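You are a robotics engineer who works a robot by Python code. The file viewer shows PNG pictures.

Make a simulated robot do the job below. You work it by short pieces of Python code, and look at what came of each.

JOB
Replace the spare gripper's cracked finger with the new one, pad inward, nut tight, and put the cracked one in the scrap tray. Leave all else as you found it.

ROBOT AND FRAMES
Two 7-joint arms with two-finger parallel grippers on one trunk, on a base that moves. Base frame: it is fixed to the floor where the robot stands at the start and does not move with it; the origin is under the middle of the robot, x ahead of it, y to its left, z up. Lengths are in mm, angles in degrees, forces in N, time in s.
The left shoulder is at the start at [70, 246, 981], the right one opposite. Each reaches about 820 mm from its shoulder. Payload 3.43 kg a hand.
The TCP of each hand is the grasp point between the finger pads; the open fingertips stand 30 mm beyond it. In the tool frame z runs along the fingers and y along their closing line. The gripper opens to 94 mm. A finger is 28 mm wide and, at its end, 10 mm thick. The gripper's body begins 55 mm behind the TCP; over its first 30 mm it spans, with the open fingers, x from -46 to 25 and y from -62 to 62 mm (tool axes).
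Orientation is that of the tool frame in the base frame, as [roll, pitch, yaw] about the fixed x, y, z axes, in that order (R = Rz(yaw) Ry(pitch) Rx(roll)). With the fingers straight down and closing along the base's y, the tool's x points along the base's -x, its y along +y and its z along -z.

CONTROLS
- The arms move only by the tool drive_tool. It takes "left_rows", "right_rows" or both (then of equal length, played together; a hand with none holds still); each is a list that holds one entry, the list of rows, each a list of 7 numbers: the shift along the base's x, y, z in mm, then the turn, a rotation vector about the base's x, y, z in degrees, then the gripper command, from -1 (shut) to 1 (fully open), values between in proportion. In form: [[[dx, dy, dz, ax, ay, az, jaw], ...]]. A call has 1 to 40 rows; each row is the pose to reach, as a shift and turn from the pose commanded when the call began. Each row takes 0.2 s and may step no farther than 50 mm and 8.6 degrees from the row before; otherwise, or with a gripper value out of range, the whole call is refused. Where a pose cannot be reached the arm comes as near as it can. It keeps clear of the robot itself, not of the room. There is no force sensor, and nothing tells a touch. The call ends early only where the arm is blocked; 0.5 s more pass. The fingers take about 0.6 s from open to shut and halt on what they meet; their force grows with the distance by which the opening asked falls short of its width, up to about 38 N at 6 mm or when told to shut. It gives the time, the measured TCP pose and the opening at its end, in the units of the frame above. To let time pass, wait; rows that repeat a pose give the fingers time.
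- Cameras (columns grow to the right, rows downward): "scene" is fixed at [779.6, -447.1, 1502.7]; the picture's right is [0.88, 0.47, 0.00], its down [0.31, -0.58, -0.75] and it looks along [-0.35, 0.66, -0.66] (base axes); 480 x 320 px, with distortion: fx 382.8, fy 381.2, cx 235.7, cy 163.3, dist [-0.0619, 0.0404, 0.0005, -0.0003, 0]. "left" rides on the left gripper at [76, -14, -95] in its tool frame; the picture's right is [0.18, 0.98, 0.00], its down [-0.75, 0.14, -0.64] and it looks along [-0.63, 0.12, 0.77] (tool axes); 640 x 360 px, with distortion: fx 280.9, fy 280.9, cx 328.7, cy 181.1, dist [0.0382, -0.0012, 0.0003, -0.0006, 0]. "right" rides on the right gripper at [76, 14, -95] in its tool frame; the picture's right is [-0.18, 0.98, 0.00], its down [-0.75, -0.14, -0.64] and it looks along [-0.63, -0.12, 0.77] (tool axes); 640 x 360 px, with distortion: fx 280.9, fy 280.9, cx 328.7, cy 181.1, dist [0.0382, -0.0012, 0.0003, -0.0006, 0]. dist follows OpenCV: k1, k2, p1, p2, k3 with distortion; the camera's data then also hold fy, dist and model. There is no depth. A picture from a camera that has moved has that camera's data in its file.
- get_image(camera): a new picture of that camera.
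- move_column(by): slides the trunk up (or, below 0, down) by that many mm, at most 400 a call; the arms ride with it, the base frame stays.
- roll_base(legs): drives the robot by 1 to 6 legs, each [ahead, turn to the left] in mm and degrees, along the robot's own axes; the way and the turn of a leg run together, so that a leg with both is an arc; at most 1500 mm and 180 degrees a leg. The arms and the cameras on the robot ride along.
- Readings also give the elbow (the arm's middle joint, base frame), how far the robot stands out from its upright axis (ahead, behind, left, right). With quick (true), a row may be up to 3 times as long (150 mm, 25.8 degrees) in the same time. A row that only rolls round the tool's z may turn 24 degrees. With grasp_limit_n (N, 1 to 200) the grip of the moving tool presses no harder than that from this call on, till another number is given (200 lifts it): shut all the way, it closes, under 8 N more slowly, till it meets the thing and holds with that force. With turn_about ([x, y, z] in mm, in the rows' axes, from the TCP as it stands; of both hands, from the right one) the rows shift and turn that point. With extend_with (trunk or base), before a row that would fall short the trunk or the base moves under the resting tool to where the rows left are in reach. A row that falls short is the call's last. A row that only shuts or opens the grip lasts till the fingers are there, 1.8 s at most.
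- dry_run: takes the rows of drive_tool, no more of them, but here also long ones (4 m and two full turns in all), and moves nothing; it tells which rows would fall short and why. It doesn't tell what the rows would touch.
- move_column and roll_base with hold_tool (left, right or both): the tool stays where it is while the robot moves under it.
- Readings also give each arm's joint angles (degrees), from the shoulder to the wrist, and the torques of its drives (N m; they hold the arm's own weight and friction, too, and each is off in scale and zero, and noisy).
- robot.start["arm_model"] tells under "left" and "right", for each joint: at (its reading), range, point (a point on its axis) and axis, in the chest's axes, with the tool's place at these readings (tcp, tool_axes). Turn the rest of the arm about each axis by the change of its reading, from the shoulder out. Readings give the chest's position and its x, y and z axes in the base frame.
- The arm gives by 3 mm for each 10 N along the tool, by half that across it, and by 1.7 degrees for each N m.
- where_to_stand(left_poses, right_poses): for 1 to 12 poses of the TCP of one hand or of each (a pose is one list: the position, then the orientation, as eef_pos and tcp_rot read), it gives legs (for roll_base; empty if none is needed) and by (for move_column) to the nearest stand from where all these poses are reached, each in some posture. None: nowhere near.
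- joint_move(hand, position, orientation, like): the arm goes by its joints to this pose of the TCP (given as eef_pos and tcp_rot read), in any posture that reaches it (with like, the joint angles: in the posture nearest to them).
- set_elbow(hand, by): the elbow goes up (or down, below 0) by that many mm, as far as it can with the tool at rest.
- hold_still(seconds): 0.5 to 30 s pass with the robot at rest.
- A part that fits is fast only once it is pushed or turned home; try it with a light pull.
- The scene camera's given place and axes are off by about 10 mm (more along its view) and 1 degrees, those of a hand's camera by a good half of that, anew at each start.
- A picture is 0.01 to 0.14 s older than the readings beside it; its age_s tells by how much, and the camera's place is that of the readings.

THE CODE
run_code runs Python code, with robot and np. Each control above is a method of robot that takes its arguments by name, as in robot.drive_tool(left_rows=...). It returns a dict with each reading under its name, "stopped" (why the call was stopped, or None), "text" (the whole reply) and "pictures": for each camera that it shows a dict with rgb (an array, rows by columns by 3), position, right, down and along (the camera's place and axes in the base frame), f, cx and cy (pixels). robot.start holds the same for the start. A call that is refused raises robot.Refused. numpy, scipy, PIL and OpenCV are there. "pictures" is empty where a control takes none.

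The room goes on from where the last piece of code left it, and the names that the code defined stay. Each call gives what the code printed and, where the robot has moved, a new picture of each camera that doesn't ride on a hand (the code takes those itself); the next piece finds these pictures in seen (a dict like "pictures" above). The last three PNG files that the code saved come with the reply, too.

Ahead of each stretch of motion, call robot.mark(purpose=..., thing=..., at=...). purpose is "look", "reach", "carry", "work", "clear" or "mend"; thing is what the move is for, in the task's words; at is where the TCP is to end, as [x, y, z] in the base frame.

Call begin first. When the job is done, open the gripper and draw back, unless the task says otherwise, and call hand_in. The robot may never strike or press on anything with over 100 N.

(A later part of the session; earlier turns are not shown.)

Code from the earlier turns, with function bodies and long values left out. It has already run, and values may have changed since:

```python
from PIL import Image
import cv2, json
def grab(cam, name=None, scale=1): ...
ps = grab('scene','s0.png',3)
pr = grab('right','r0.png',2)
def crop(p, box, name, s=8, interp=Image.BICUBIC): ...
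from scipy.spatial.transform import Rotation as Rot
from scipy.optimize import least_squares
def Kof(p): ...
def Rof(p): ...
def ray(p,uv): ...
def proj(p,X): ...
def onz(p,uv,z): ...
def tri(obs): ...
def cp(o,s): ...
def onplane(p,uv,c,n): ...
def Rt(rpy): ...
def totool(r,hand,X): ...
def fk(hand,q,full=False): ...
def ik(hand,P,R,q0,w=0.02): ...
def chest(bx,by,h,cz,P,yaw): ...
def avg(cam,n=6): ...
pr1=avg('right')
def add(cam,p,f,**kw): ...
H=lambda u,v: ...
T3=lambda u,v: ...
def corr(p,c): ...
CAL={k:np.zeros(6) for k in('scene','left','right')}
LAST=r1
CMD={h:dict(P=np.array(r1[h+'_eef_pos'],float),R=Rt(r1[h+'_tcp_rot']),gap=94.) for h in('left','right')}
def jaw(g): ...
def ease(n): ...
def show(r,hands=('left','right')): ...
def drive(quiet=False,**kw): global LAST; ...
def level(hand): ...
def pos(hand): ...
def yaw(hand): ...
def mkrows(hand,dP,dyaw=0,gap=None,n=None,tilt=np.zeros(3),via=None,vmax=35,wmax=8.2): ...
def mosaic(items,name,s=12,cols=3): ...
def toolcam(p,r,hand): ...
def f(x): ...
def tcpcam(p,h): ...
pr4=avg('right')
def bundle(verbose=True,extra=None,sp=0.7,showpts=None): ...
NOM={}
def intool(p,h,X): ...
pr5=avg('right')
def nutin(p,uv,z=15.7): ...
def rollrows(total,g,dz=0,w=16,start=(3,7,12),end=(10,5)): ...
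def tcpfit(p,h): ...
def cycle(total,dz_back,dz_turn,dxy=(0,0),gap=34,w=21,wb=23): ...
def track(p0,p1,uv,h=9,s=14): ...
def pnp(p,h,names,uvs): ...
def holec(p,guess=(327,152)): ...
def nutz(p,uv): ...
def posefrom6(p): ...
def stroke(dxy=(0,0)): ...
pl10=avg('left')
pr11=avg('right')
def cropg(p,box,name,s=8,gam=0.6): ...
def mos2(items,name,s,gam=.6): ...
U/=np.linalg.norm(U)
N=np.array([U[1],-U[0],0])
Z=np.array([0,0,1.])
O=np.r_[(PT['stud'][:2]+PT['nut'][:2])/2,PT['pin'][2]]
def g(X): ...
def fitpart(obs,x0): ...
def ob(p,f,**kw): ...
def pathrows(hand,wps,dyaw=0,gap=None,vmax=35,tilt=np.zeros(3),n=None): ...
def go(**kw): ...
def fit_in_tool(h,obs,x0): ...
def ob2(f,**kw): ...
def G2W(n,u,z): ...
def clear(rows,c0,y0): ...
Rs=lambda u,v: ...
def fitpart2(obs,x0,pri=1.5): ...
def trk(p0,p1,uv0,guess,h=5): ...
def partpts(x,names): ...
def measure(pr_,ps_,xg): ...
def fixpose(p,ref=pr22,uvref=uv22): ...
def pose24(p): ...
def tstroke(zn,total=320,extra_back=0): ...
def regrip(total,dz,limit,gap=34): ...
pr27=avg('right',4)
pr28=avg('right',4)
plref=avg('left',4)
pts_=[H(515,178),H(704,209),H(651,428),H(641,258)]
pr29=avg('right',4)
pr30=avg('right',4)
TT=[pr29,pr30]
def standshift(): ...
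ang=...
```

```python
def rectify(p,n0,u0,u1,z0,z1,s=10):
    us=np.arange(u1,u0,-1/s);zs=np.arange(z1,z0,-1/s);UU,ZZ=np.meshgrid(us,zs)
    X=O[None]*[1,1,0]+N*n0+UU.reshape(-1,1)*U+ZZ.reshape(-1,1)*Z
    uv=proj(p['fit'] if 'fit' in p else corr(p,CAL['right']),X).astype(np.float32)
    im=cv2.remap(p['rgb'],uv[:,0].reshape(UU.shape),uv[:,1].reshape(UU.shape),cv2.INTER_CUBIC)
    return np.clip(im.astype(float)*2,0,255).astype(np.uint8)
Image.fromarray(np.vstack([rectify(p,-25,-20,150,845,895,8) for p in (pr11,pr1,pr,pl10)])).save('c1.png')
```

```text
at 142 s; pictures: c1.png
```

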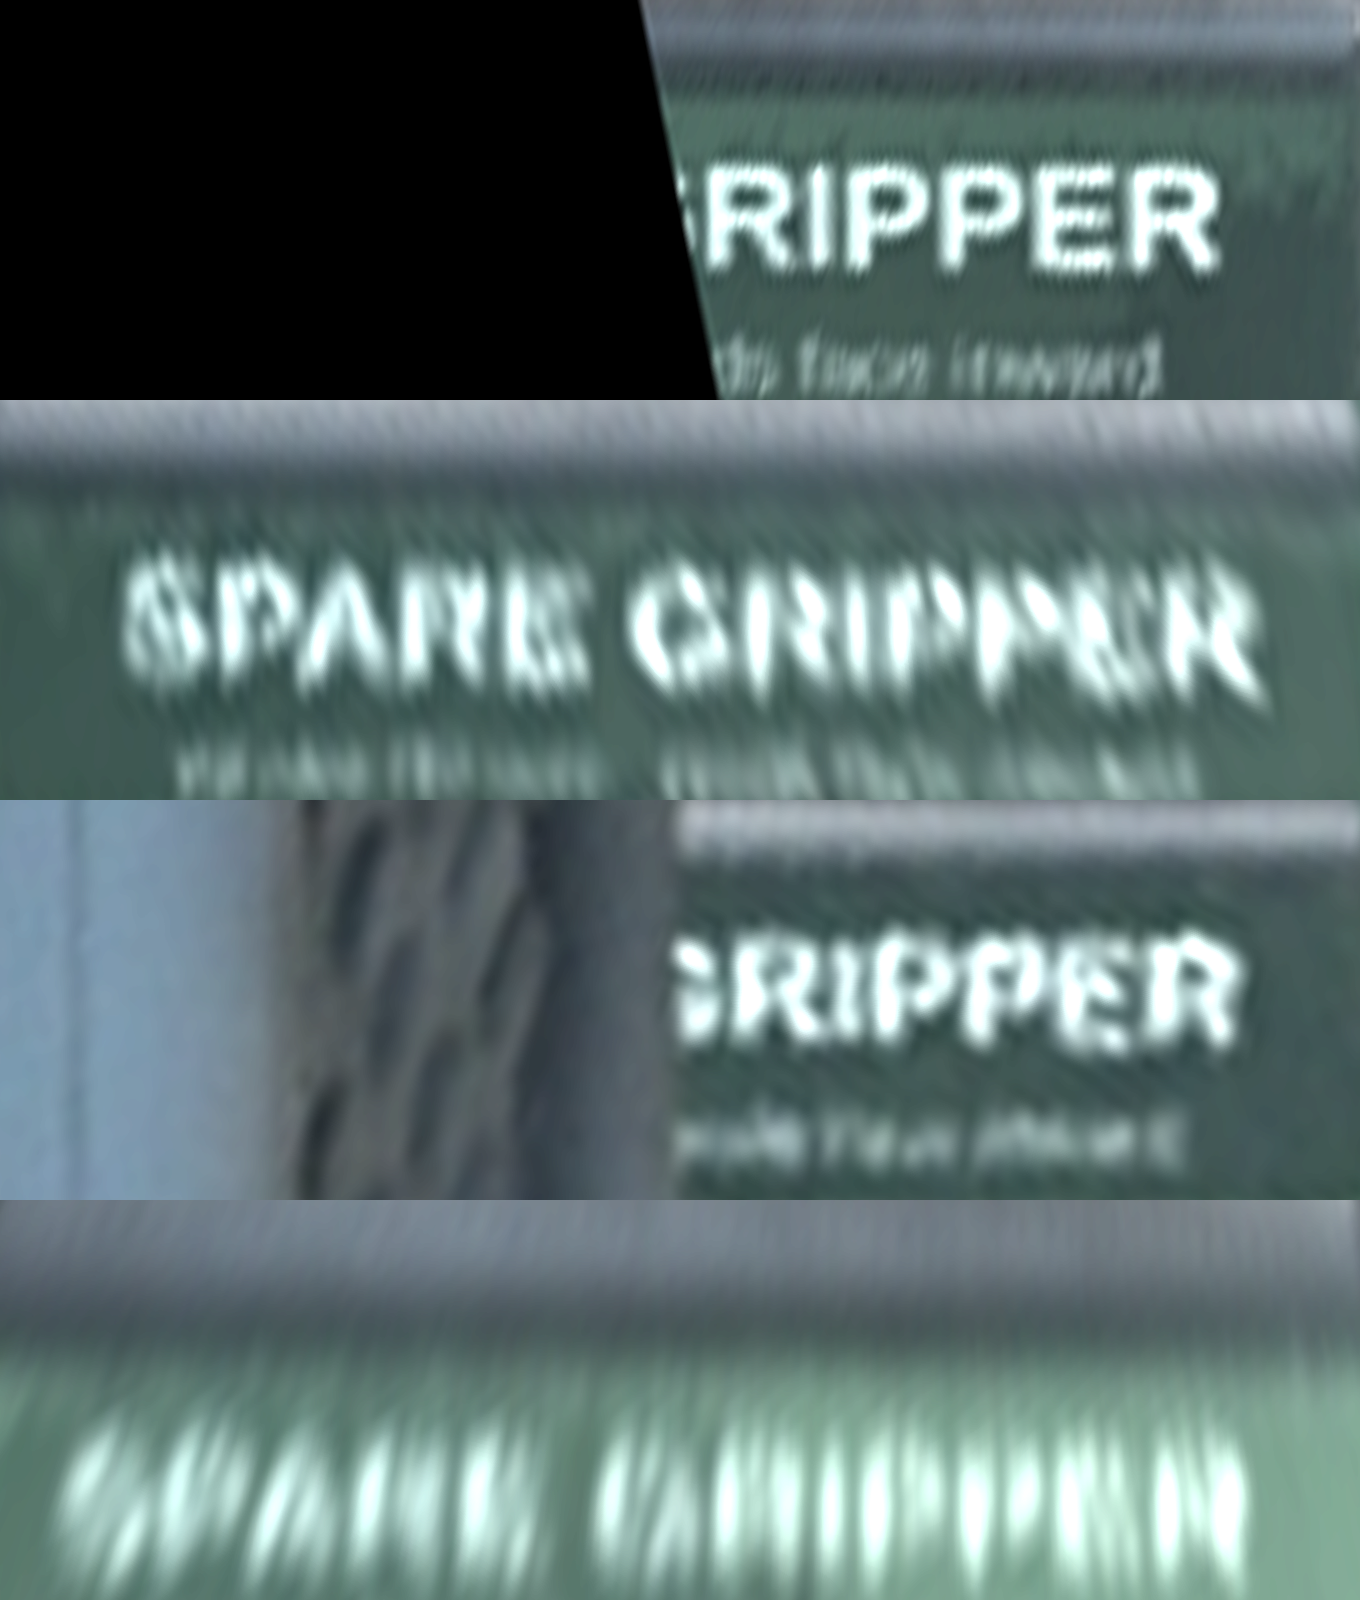

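```python
prev=LAST['right_joint torques'][6]
for i in range(2):
    r=drive(right_rows=[[0,0,0,0,0,-4,-1],[0,0,0,0,0,-8,-1]],quiet=True);ang+=8;TT.append(avg('right',4));t7=r['right_joint torques'][6]
    print(ang,'cmd yaw',round(Rot.from_matrix(CMD['right']['R']).as_euler('xyz',degrees=True)[2],1),r['right_tcp_rot'],r['right_finger_gap'],r['right_joint torques'],standshift(),r['stopped'])
    if r['stopped'] or t7>1.1 or t7<prev+0.05:break
    prev=t7
mos2([(p,(295,112,360,182)) for p in TT[-3:]],'c1.png',8,.5)
```

```text
190 cmd yaw -69.8 [179.9, -0.1, -69.0] 23.4 [21.38, 0.34, 5.21, -5.84, 0.0, 0.02, 0.42] ([[0.1, 0.1], [0.0, 0.1], [-0.1, -0.2]], [-0.0, -0.2]) None
at 143 s; pictures: scene, c1.png
```

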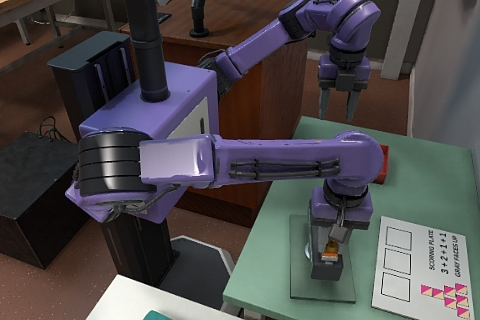

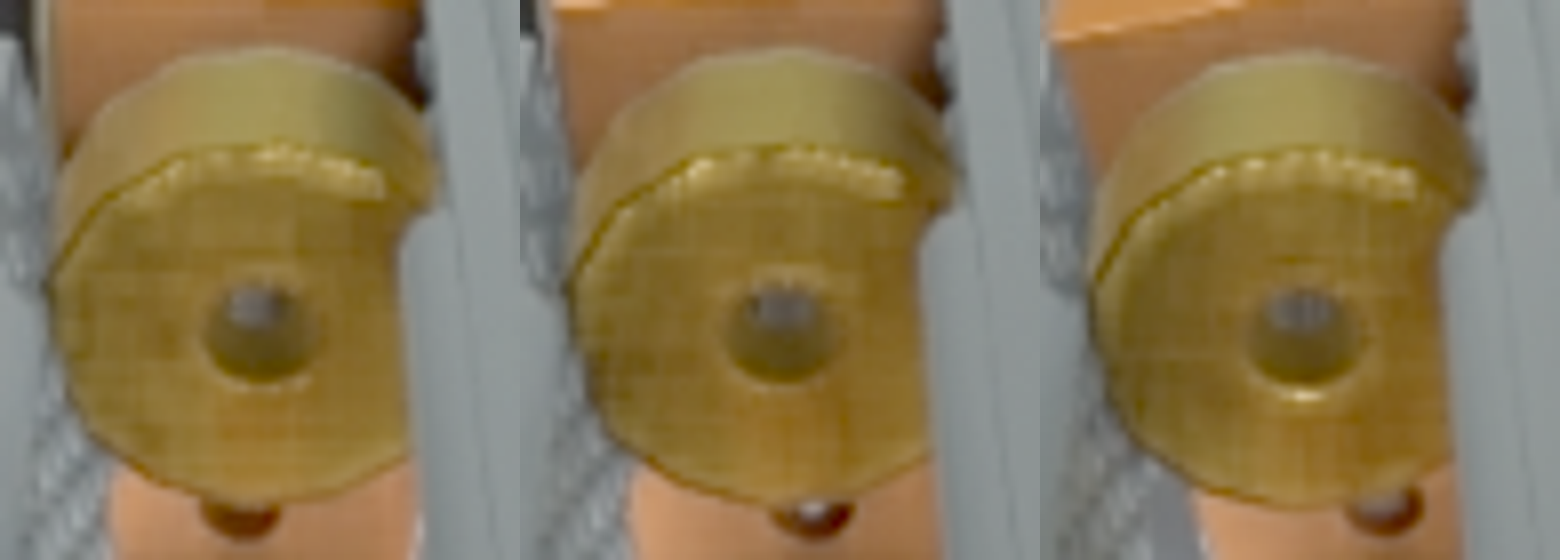

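```python
tcr=corr(NOM['right'],CAL['right'])
from scipy.ndimage import map_coordinates, gaussian_filter1d
def phase(p,z=16.3,c0=None):
    im=p['rgb'].astype(float)
    c=onz(tcr,(327.2,153.5) if c0 is None else c0,z)
    th=np.radians(np.arange(125,235,1.));rs=np.arange(10.8,15.0,.05)
    X=np.stack([c[0]+np.outer(np.cos(th),rs),c[1]+np.outer(np.sin(th),rs),np.full((len(th),len(rs)),z)],-1)
    uv=proj(tcr,X.reshape(-1,3))
    ch=np.stack([map_coordinates(im[:,:,k],[uv[:,1],uv[:,0]],order=3).reshape(len(th),len(rs)) for k in range(3)],-1)
    gr=np.linalg.norm(gaussian_filter1d(ch,4,axis=1,order=1),axis=2);w=np.maximum(gr-.6*gr.max(1,keepdims=True),0);r_=(w*rs).sum(1)/w.sum(1)
    best=[]
    for ph in np.arange(0,30,.5):
        m=12.6/np.cos(np.radians((np.degrees(th)-ph)%30-15));A_=np.c_[np.ones_like(th),np.cos(th),np.sin(th)]
        s=least_squares(lambda x:A_@x+m-r_,np.zeros(3),loss='cauchy',f_scale=.08);best.append((s.cost,ph))
    best.sort();return best[0][1],round(best[0][0]/np.median([b[0] for b in best]),2)
yaws=[120.2,-10.1,-24.0,-37.6,-45.4,-53.0,-60.8,-69.0]
for p,y in zip(TT,yaws):
    ph,q_=phase(p);print(y,'phase in tool',ph,q_,'world phase',round((y-ph)%30,1))
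ph,q_=phase(pr5,15.3,(327.25,154));print('original',ph,q_,(-158.5-ph)%30)
ph,q_=phase(pr4,15.3,(324.1,154.6));print('original',ph,q_,(-158.4-ph)%30)
mos2([(p,(297,150,357,185)) for p in TT[1:4]],'c1.png',9,.5);mos2([(p,(297,150,357,185)) for p in TT[-3:]],'c2.png',9,.5)
```

```text
120.2 phase in tool 28.0 0.81 world phase 2.2
-10.1 phase in tool 25.5 0.74 world phase 24.4
-24.0 phase in tool 25.5 0.92 world phase 10.5
-37.6 phase in tool 26.0 0.84 world phase 26.4
-45.4 phase in tool 2.0 0.88 world phase 12.6
-53.0 phase in tool 10.5 0.95 world phase 26.5
-60.8 phase in tool 1.5 0.97 world phase 27.7
-69.0 phase in tool 22.5 0.9 world phase 28.5
original 25.5 0.82 26.0
original 0.0 0.8 21.599999999999994
at 143 s; pictures: c1.png, c2.png
```

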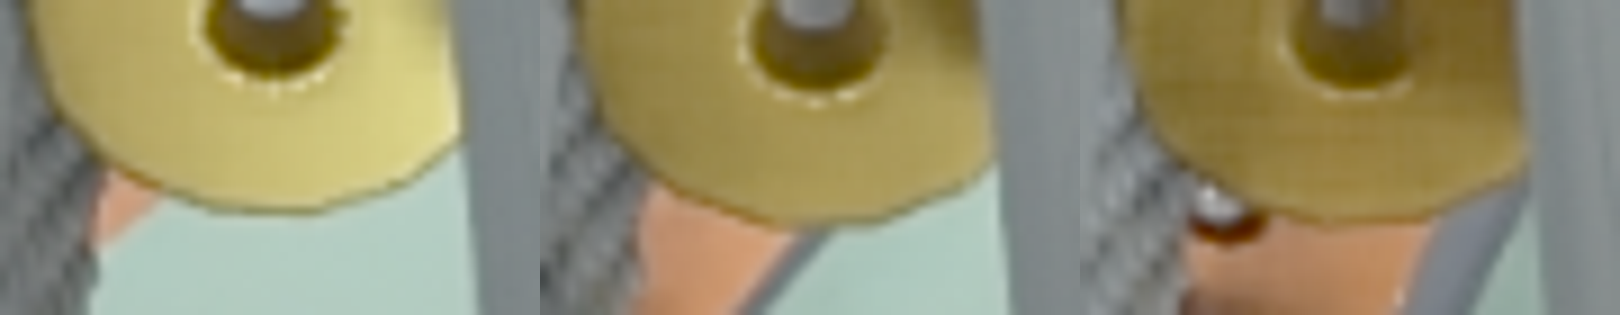

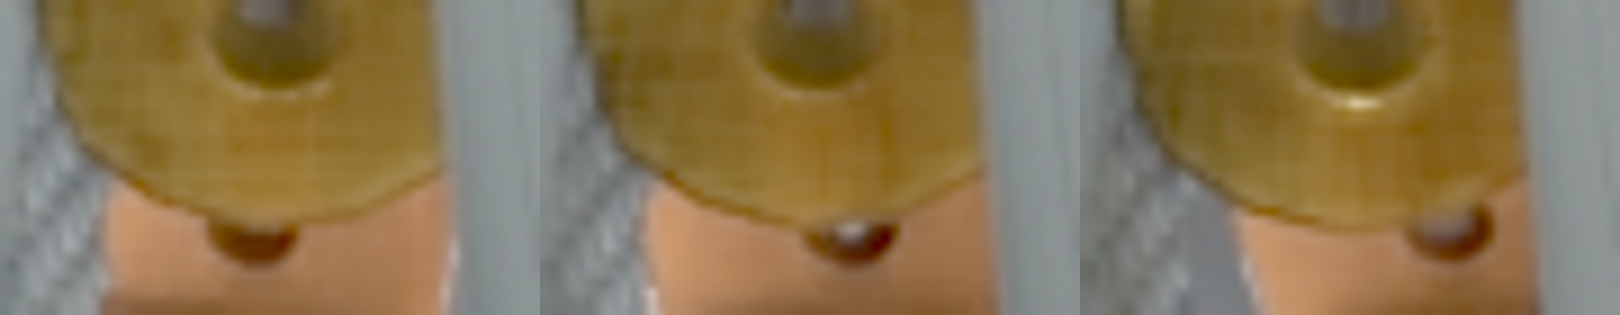

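```python
def topview(p,y,z=16.3,c0=(327.2,153.3),s=12,R_=16):
    c=onz(tcr,c0,z);a=np.arange(-R_,R_,1/s);XX,YY=np.meshgrid(a,-a)
    W=np.c_[XX.ravel(),YY.ravel(),np.zeros(XX.size)]@Rt([180,0,y]);uv=proj(tcr,W+c).astype(np.float32)
    im=cv2.remap(p['rgb'],uv[:,0].reshape(XX.shape),uv[:,1].reshape(XX.shape),cv2.INTER_LANCZOS4)
    im=(255*(im/255.)**.6).astype(np.uint8).copy()
    for k in range(12):
        t=np.radians(30*k);cv2.line(im,(int(s*(R_+14*np.cos(t))),int(s*(R_-14*np.sin(t)))),(int(s*(R_+15.5*np.cos(t))),int(s*(R_-15.5*np.sin(t)))),(255,0,0),1)
    cv2.putText(im,str(y),(5,20),0,.6,(255,255,255),2);return im
ims=[topview(p,y) for p,y in zip(TT[1:],yaws[1:])]+[topview(pr5,-158.5,15.3,(327.25,154))]
Image.fromarray(np.vstack([np.hstack(ims[:4]),np.hstack(ims[4:])])).save('c1.png')
```

```text
at 143 s; pictures: c1.png
```

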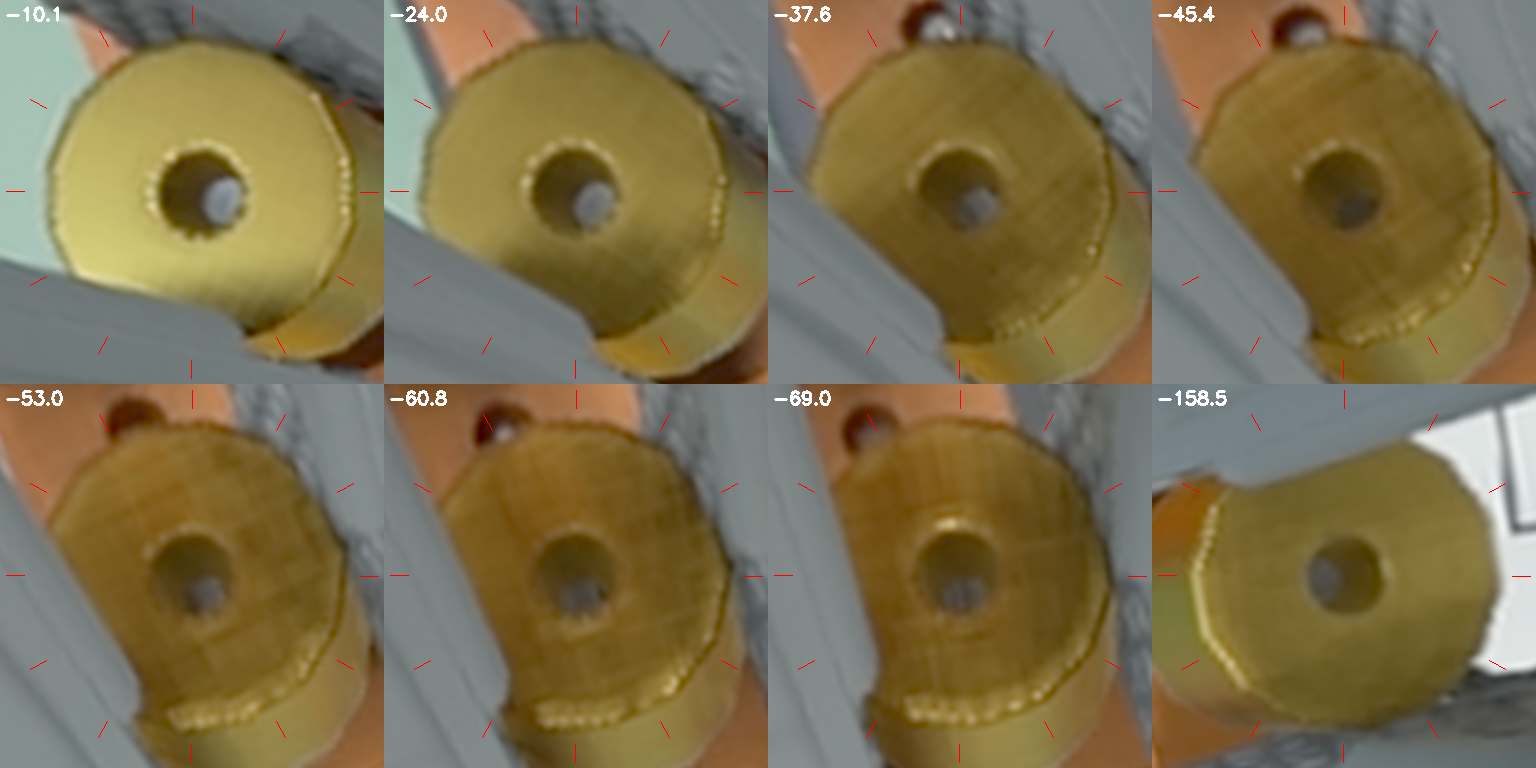

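```python
import matplotlib
matplotlib.use('Agg');import matplotlib.pyplot as plt
```

```text
Traceback (most recent call last):
  File "code63", line 2, in <module>
    import matplotlib
ModuleNotFoundError: No module named 'matplotlib'
at 143 s; pictures: none, as the robot has not moved
```

```python
def strip(p,z,th0,th1,c0=(327.2,153.3),z0=16.3):
    c=onz(tcr,c0,z0);th=np.radians(np.arange(th0,th1,.2));rs=np.arange(14.6,11.0,-.025)
    X=np.stack([c[0]+np.outer(np.ones_like(rs),np.cos(th))*rs[:,None],c[1]+np.outer(np.ones_like(rs),np.sin(th))*rs[:,None],np.full((len(rs),len(th)),z)],-1)
    uv=proj(tcr,X.reshape(-1,3)).astype(np.float32)
    im=cv2.remap(p['rgb'],uv[:,0].reshape(X.shape[:2]),uv[:,1].reshape(X.shape[:2]),cv2.INTER_LANCZOS4)
    im=(255*(im/255.)**.6).astype(np.uint8).copy()
    for k in range(int(np.ceil(th0/30)),int(th1/30)+1):x_=int((30*k-th0)/.2);cv2.line(im,(x_,0),(x_,12),(255,0,0),1)
    return im
Image.fromarray(np.vstack([np.hstack([strip(p,16.3,130,250),np.zeros((144,10,3),np.uint8),strip(p,16.3,-100,60)]) for p in TT])).save('c1.png')
```

```text
at 143 s; pictures: c1.png
```

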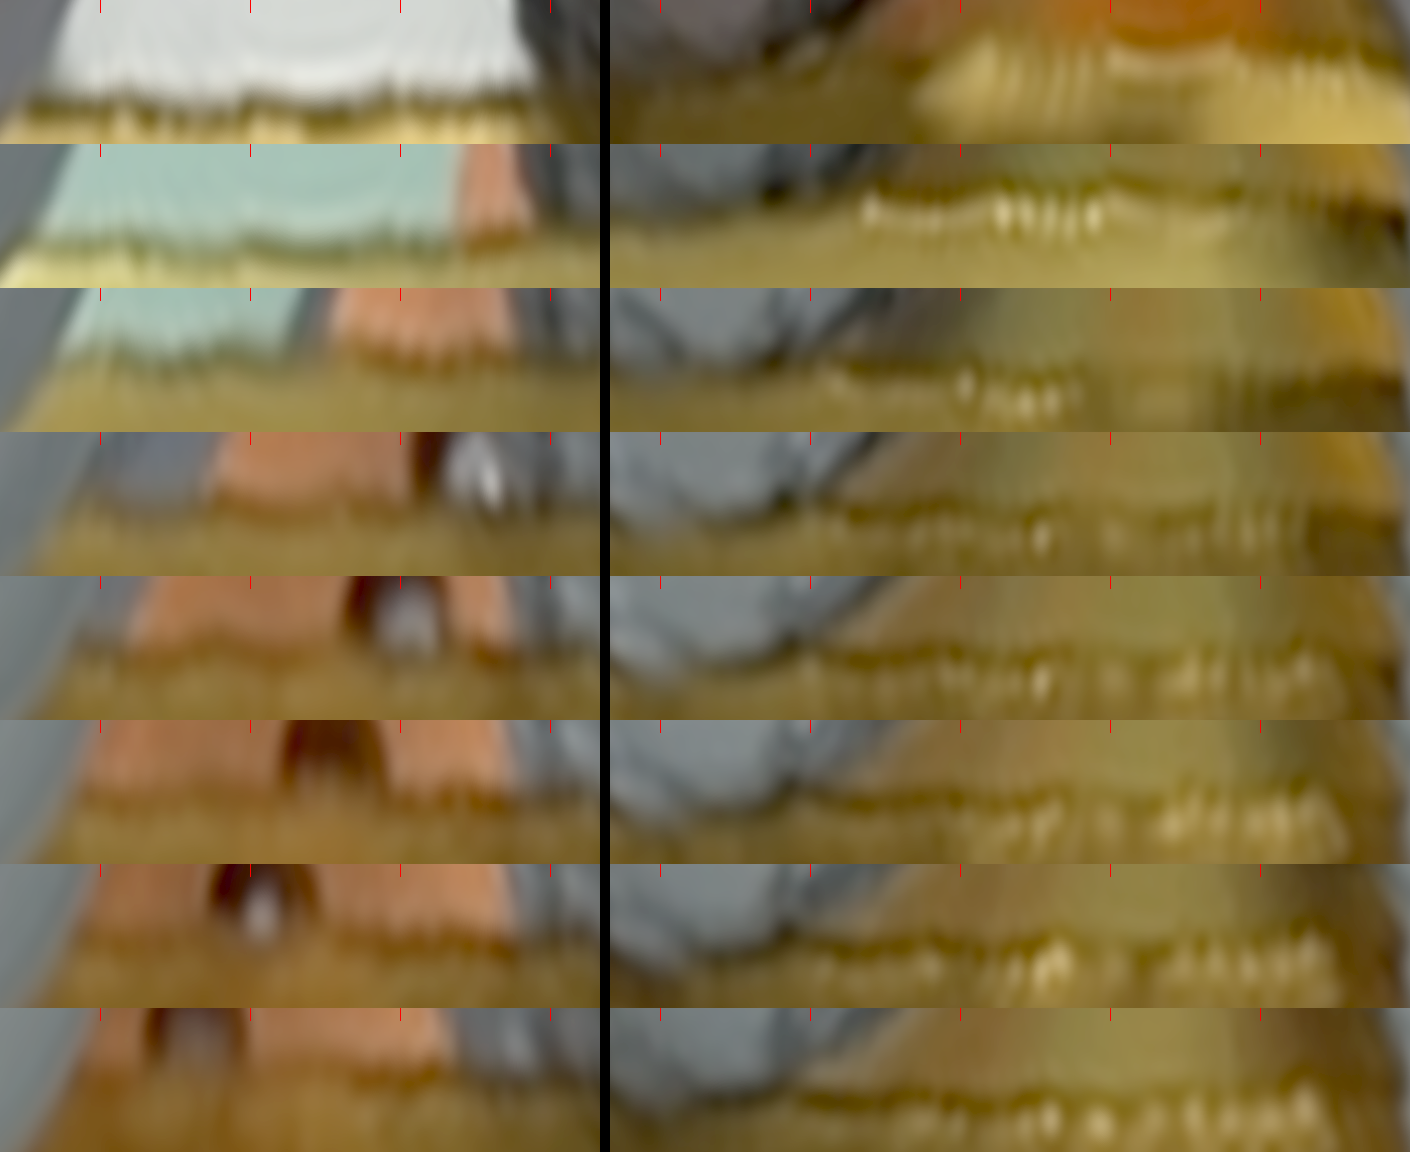

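```python
r=drive(right_rows=[[0,0,0,0,0,-6,-1],[0,0,0,0,0,-14,-1],[0,0,0,0,0,-20,-1]],quiet=True);ang+=20;TT.append(avg('right',6))
print(ang,'cmd yaw',round(Rot.from_matrix(CMD['right']['R']).as_euler('xyz',degrees=True)[2],1),r['right_tcp_rot'],r['right_finger_gap'],r['right_joint torques'],standshift(),r['stopped'])
yaws.append(r['right_tcp_rot'][2])
def strips(ps_,name='c1.png'): Image.fromarray(np.vstack([np.hstack([strip(p,16.3,130,250),np.zeros((144,10,3),np.uint8),strip(p,16.3,-100,60)]) for p in ps_])).save(name)
strips(TT[-3:]);mos2([(p,(295,112,360,182)) for p in TT[-3:]],'c2.png',8,.5)
```

```text
210 cmd yaw -89.8 [180.0, 0.0, -89.0] 24.8 [21.52, 0.18, 4.91, -5.32, -0.02, -0.23, 0.59] ([[-0.8, -0.3], [0.7, -0.2], [0.1, 0.6]], [0.2, 0.2]) None
at 144 s; pictures: scene, c1.png, c2.png
```

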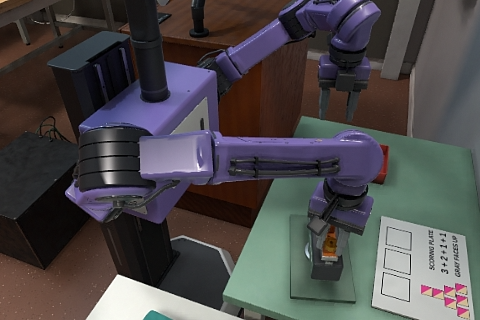

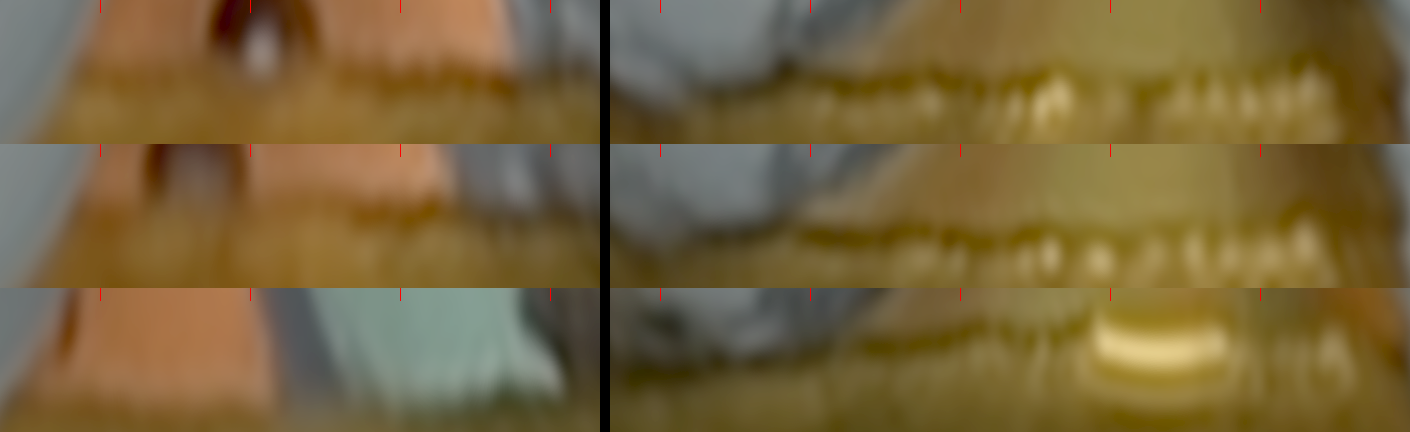

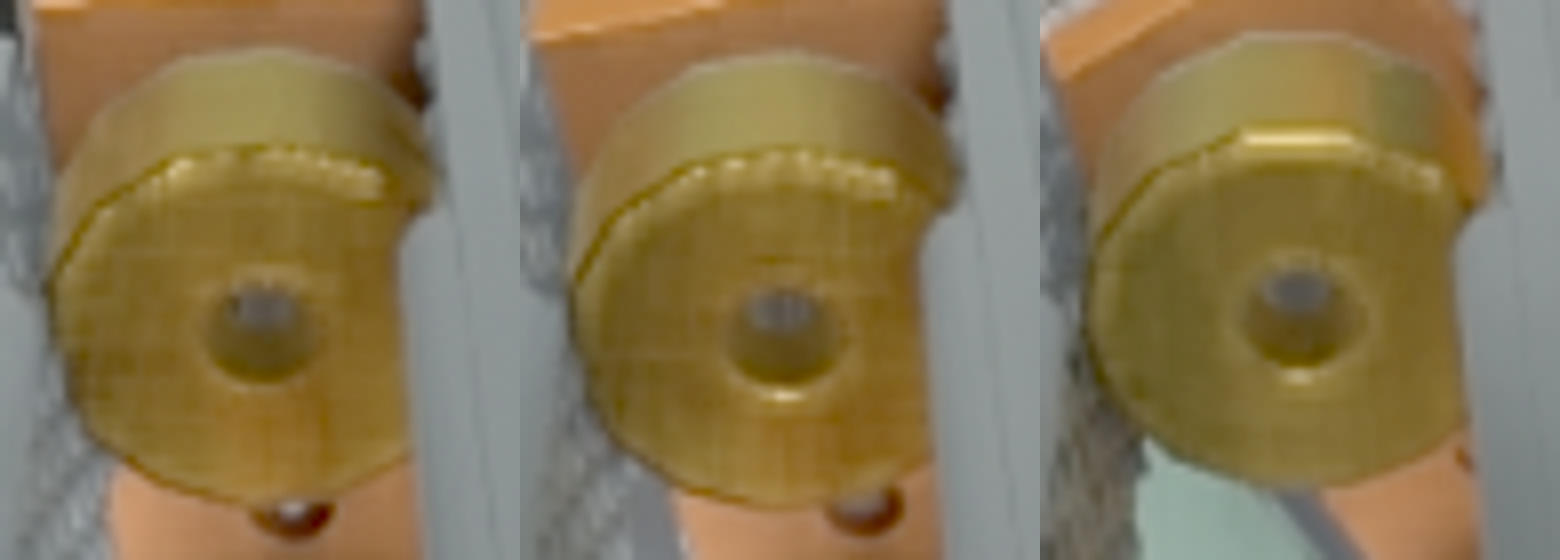

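```python
for i in range(2):
    r=drive(right_rows=[[0,0,0,0,0,-5,-1],[0,0,0,0,0,-10,-1]],quiet=True);ang+=10;TT.append(avg('right',6));yaws.append(r['right_tcp_rot'][2])
    print(ang,'cmd yaw',round(Rot.from_matrix(CMD['right']['R']).as_euler('xyz',degrees=True)[2],1),r['right_tcp_rot'],r['right_finger_gap'],r['right_joint torques'],standshift(),r['stopped'])
strips(TT[-3:]);mos2([(p,(295,112,360,182)) for p in TT[-3:]],'c2.png',8,.5)
ims=[topview(p,y,c0=tuple(holec(p))) for p,y in zip(TT[-4:],yaws[-4:])];Image.fromarray(np.hstack(ims)).save('c3.png')
```

```text
220 cmd yaw -99.8 [180.0, 0.0, -99.2] 24.7 [20.63, -1.04, 4.59, -5.44, -0.01, -0.25, 0.39] ([[0.1, 0.1], [-0.0, 0.1], [-0.1, -0.2]], [0.1, -0.0]) None
230 cmd yaw -109.8 [179.9, 0.2, -109.7] 23.7 [20.91, -0.97, 4.64, -5.09, -0.04, -0.32, 0.06] ([[0.2, 0.2], [-0.1, 0.2], [-0.1, -0.5]], [-0.0, -0.2]) None
at 146 s; pictures: scene, c1.png, c2.png, c3.png
```

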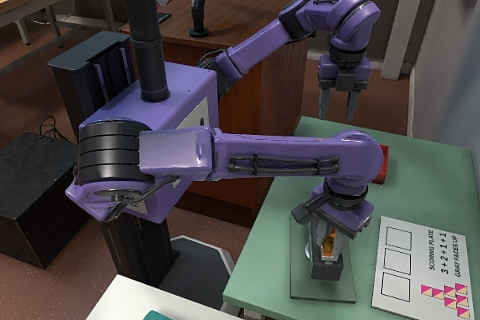

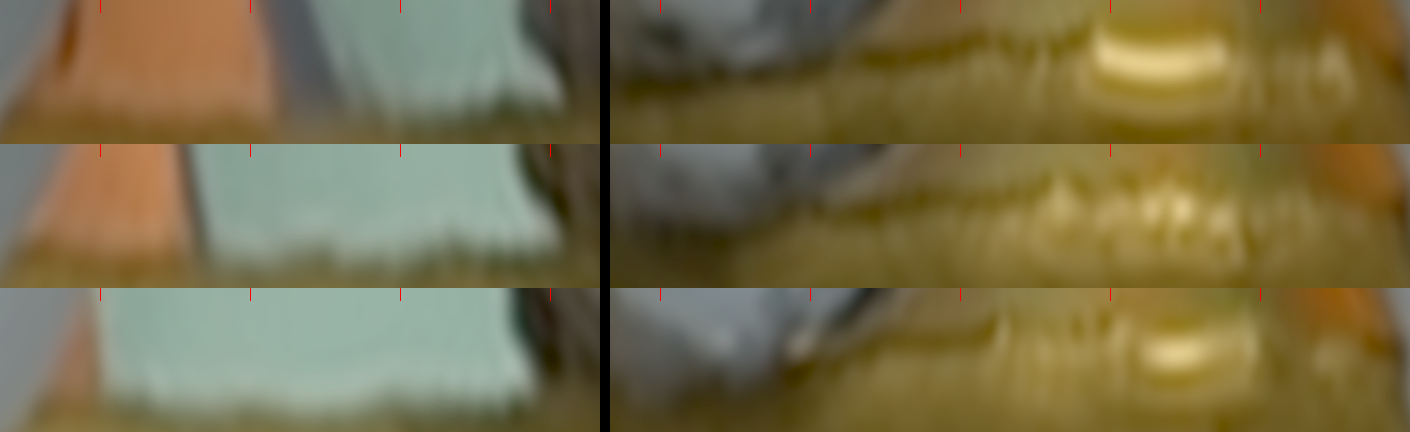

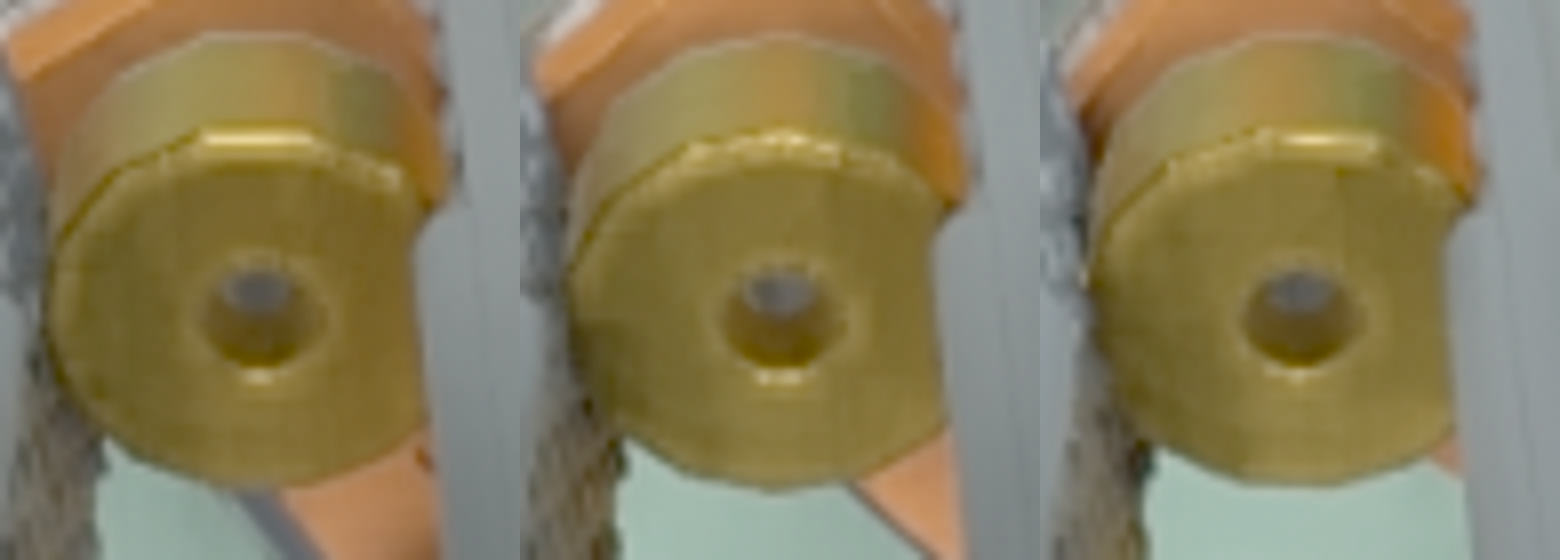

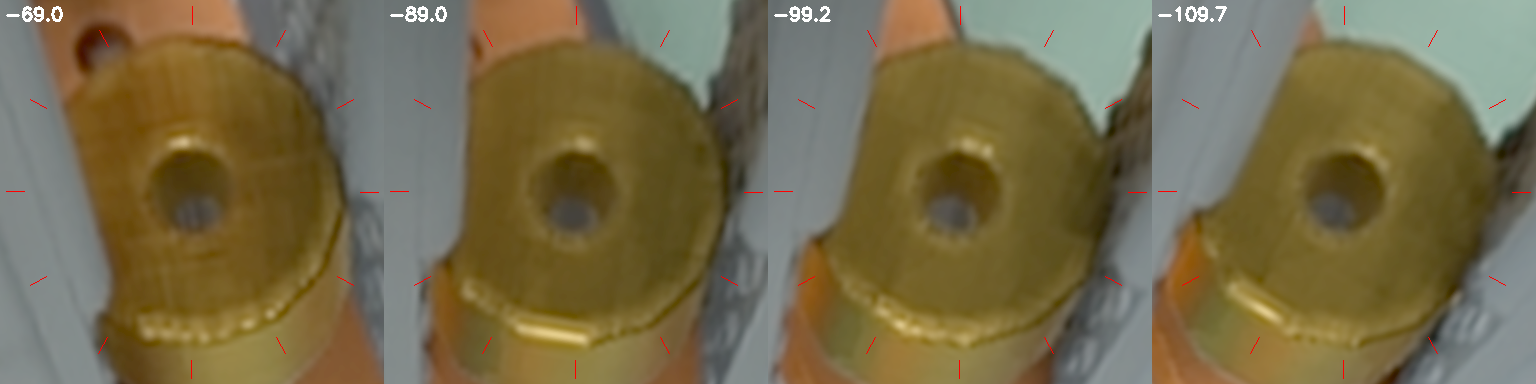

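```python
robot.mark(purpose='work',thing='nut (check with a light pull)',at=[737.6,16.2,952])
before=TT[-1]
r=drive(right_rows=[[0,0,1.5,0,0,0,-1],[0,0,3.5,0,0,0,-1]]);after=avg('right',6)
mosaic([(before,(250,60,450,200)),(after,(250,60,450,200))],'c1.png',4,cols=2)
gp=cv2.goodFeaturesToTrack(cv2.cvtColor(before['rgb'],cv2.COLOR_RGB2GRAY)[60:150,250:480],15,.05,8).reshape(-1,2)+[250,60]
print(np.c_[gp,trk(before,after,gp,gp,h=6)-gp].round(1).tolist(),holec(before),holec(after))
```

```text
t 146.7 stopped None
right [738.1, 16.1, 952.3] [179.9, 0.1, -110.0] gap 23.7 cmd [736.95  15.42 954.8 ] 
  q [147.4, 24.3, 39.4, 92.7, 114.2, 91.2, 125.8] tau [24.63, 1.02, 5.57, -6.34, -0.29, -0.28, 0.06]
[[390.0, 77.0, 0.2, -0.4], [320.0, 89.0, -0.2, 0.1], [306.0, 88.0, -0.2, 0.2], [377.0, 130.0, 0.0, -0.3], [397.0, 145.0, 0.3, -0.4], [390.0, 140.0, -0.3, -0.8], [341.0, 105.0, -0.0, 0.1], [437.0, 128.0, 0.6, -0.7], [396.0, 93.0, 0.1, -0.4], [275.0, 123.0, 0.1, 0.1], [367.0, 69.0, -0.3, -0.3], [419.0, 111.0, 0.3, -0.6], [427.0, 118.0, 0.1, -0.9], [410.0, 80.0, 0.4, -0.6], [336.0, 129.0, 0.1, 0.1]] [327.   151.44] [327.06 151.44]
at 147 s; pictures: scene, c1.png
```

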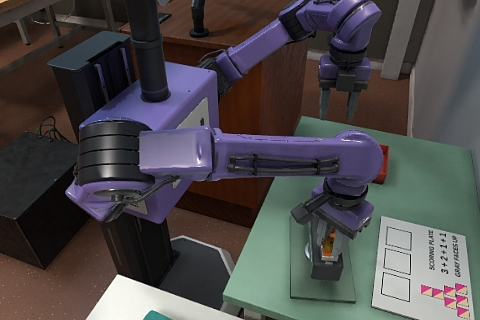

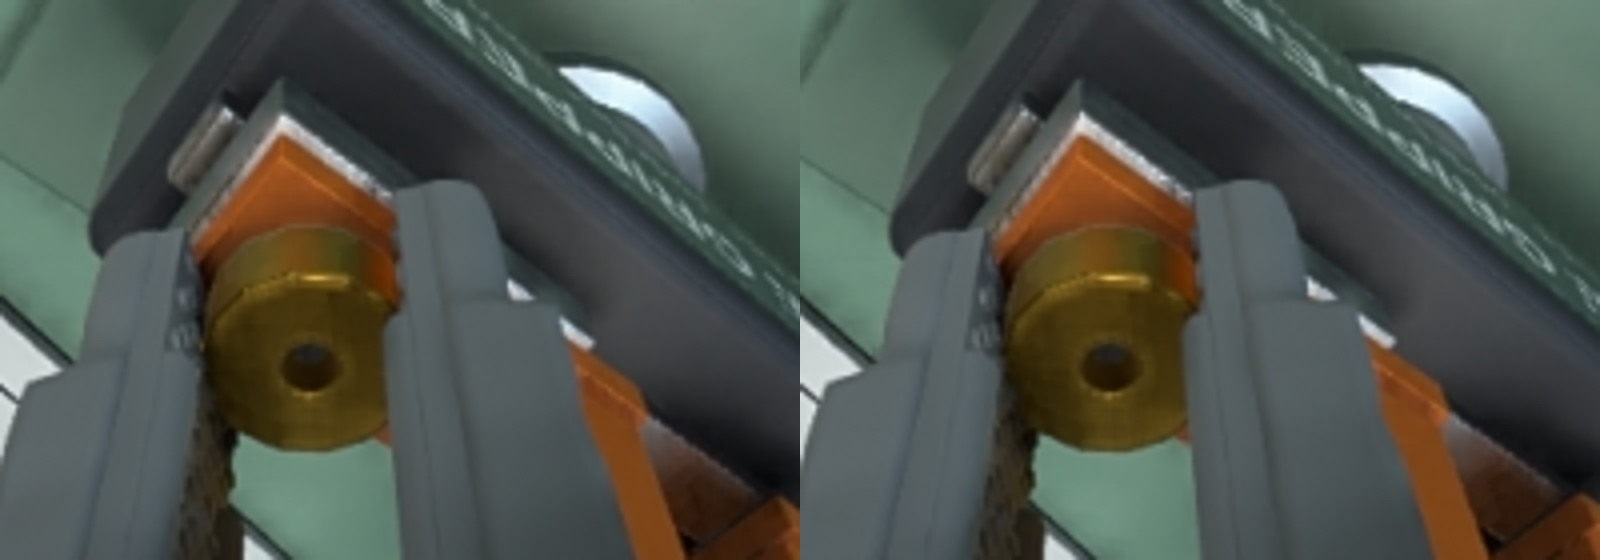

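```python
c0=CMD['right']['P'].copy();end=np.array([660,-60,1090.])
rr=[[0,0,0,0,0,0,jaw(34)]];CMD['right']['gap']=34
pp=pathrows('right',[[0,0,30],[0,0,62],[-12,-18,100],end-c0],vmax=28)
k=[i for i,r_ in enumerate(pp) if r_[2]>75][0]
for i,r_ in enumerate(pp): r_[6]=jaw(34+60*np.clip((i-k)/(len(pp)-1-k),0,1))
rr+=pp
ll=[[0,0,0,0,0,0,jaw(46+48*min(1,(i+1)/4))] for i in range(len(rr))]
robot.mark(purpose='clear',thing='nut',at=end.tolist())
r40=go(right_rows=rr,left_rows=ll)
prf=avg('right');plf=avg('left');psf=avg('scene')
Image.fromarray(prf['rgb']).resize((1280,720),Image.LANCZOS).save('r4.png')
Image.fromarray(plf['rgb']).resize((1280,720),Image.LANCZOS).save('l4.png')
mosaic([(ps,(270,120,420,320)),(psf,(270,120,420,320))],'c1.png',5,cols=2)
```

```text
t 150.5 stopped None
left [652.1, 259.5, 1071.0] [179.9, 0.1, 111.8] gap 93.9 cmd [ 650.  260. 1070.] 
  q [128.4, 29.1, 87.8, 87.6, -5.1, -136.3, 41.1] tau [20.72, 0.11, 10.87, -4.45, 0.04, -0.19, -0.04]
right [660.5, -59.7, 1091.8] [179.7, -0.1, -110.0] gap 93.8 cmd [ 660.  -60. 1090.] 
  q [163.2, 39.4, 45.9, 95.0, 97.0, 124.4, 109.7] tau [13.41, -4.23, 4.6, -4.21, 0.04, -0.16, 0.1]
at 151 s; pictures: scene, r4.png, l4.png, c1.png
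```

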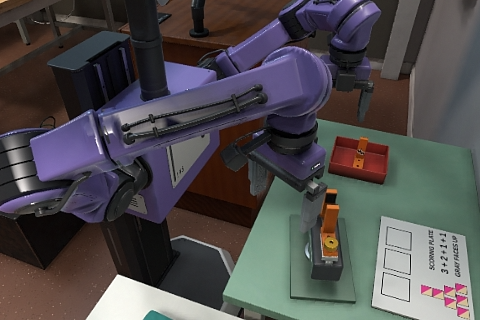

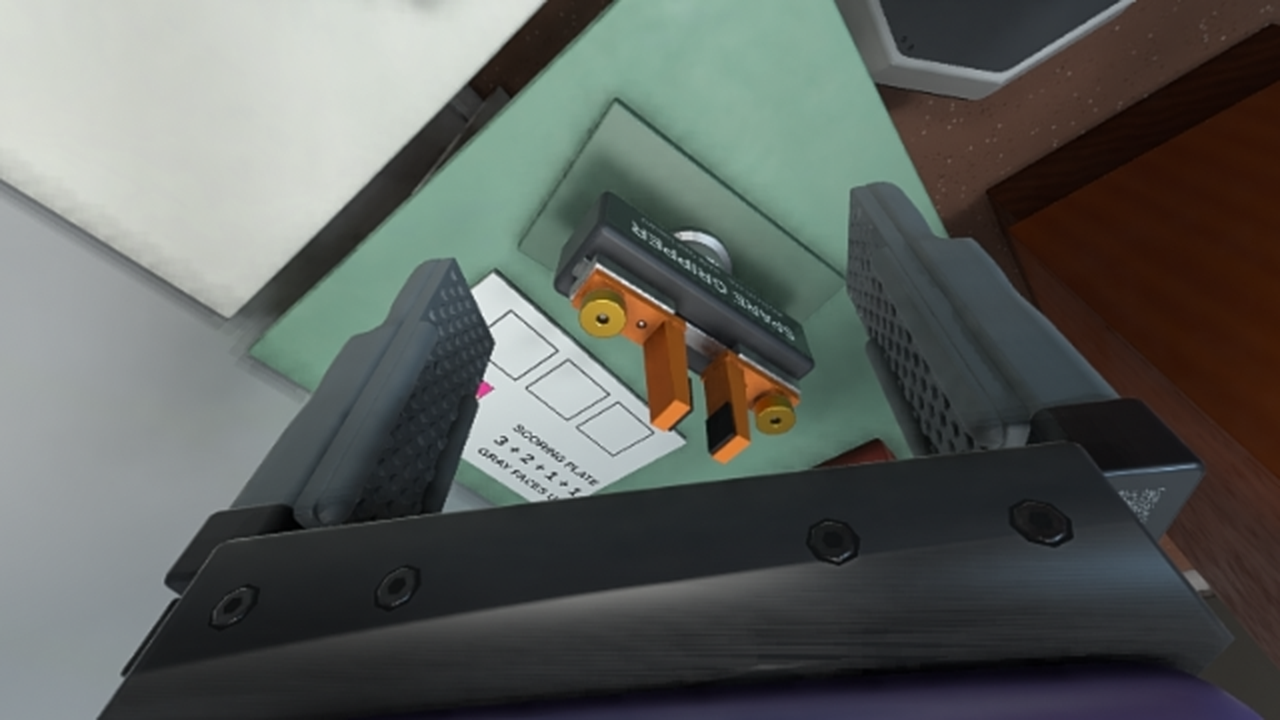

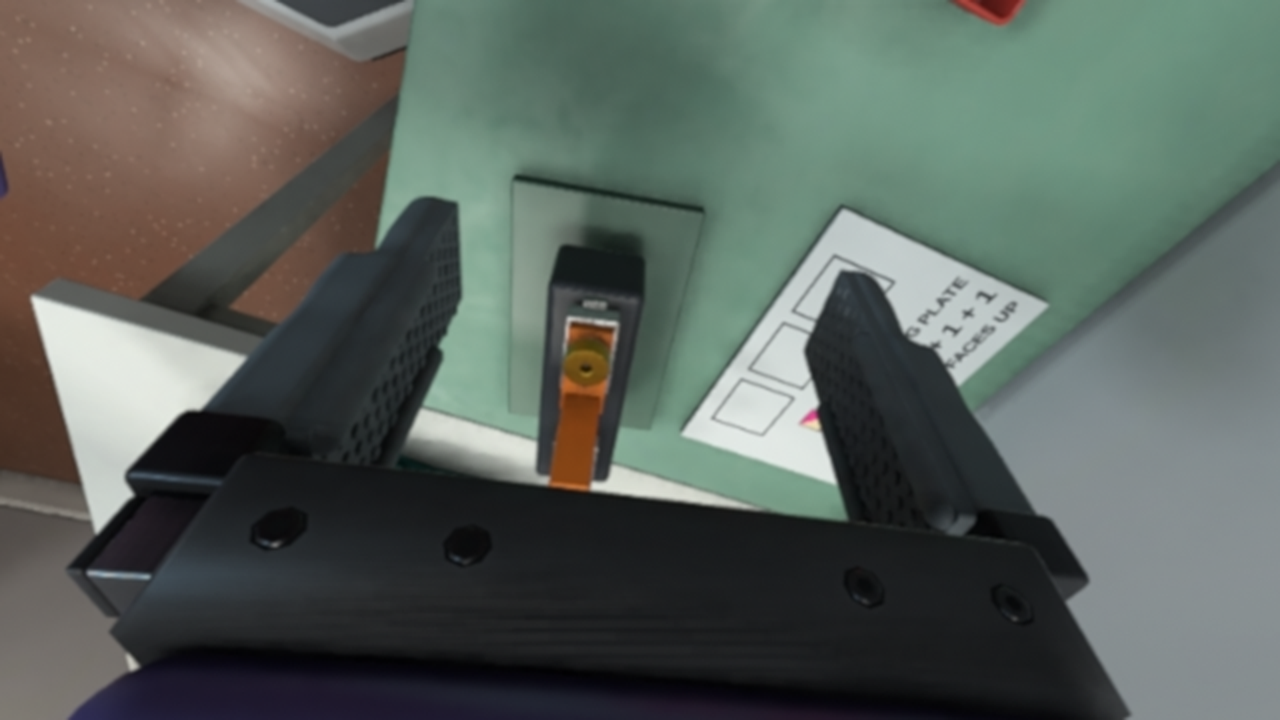

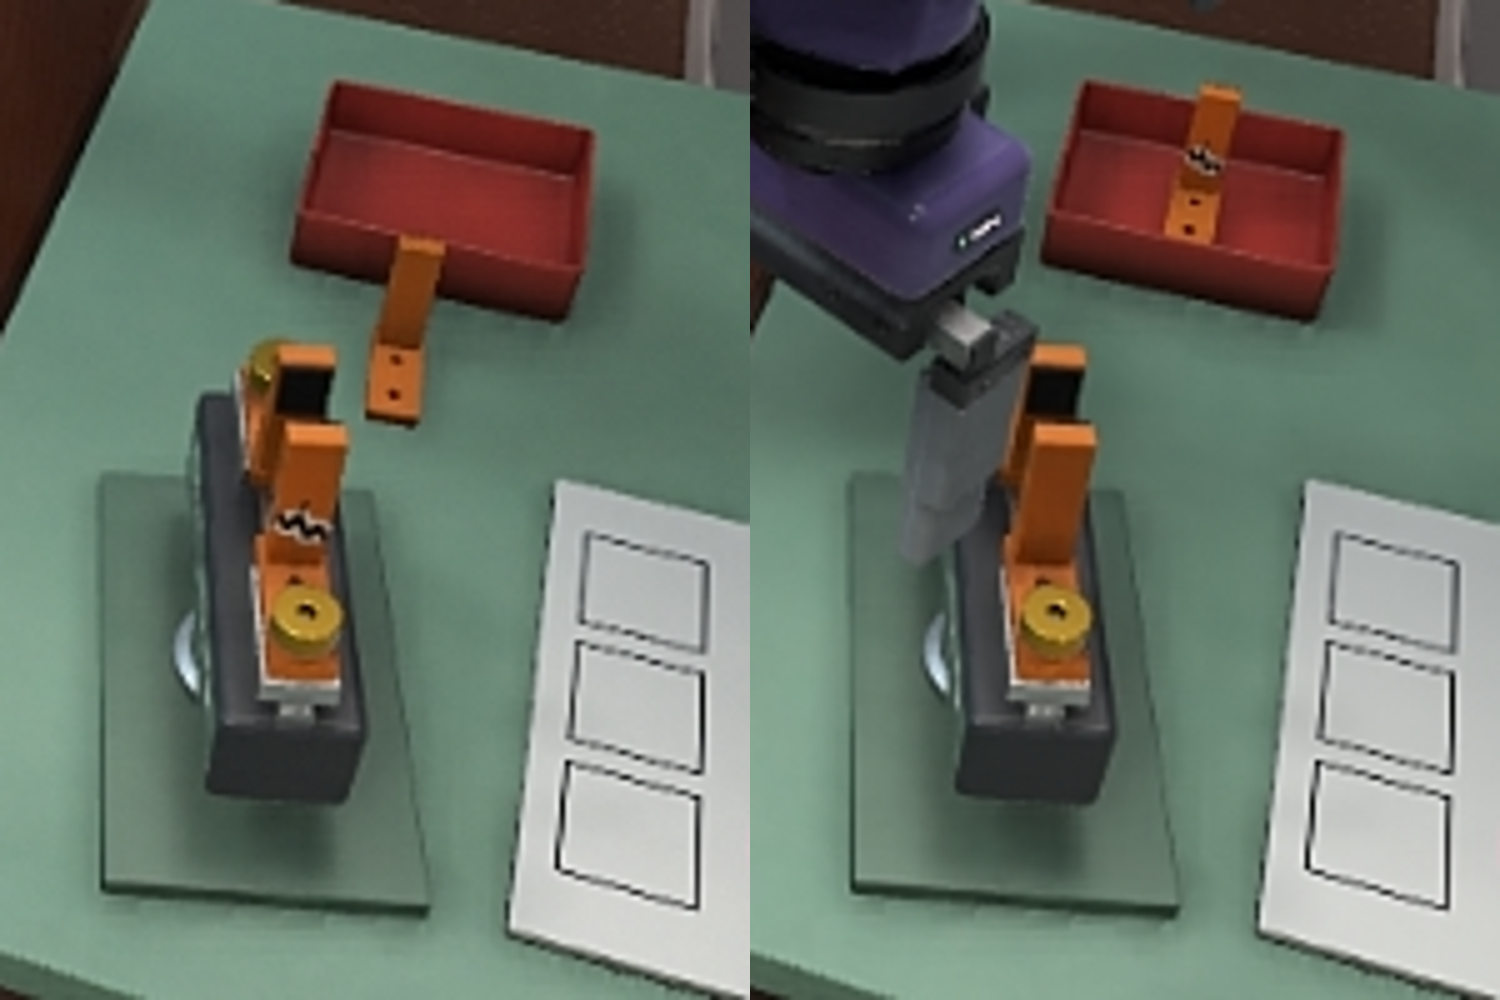

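Request:
hand_in()

```text
Handed in.
```

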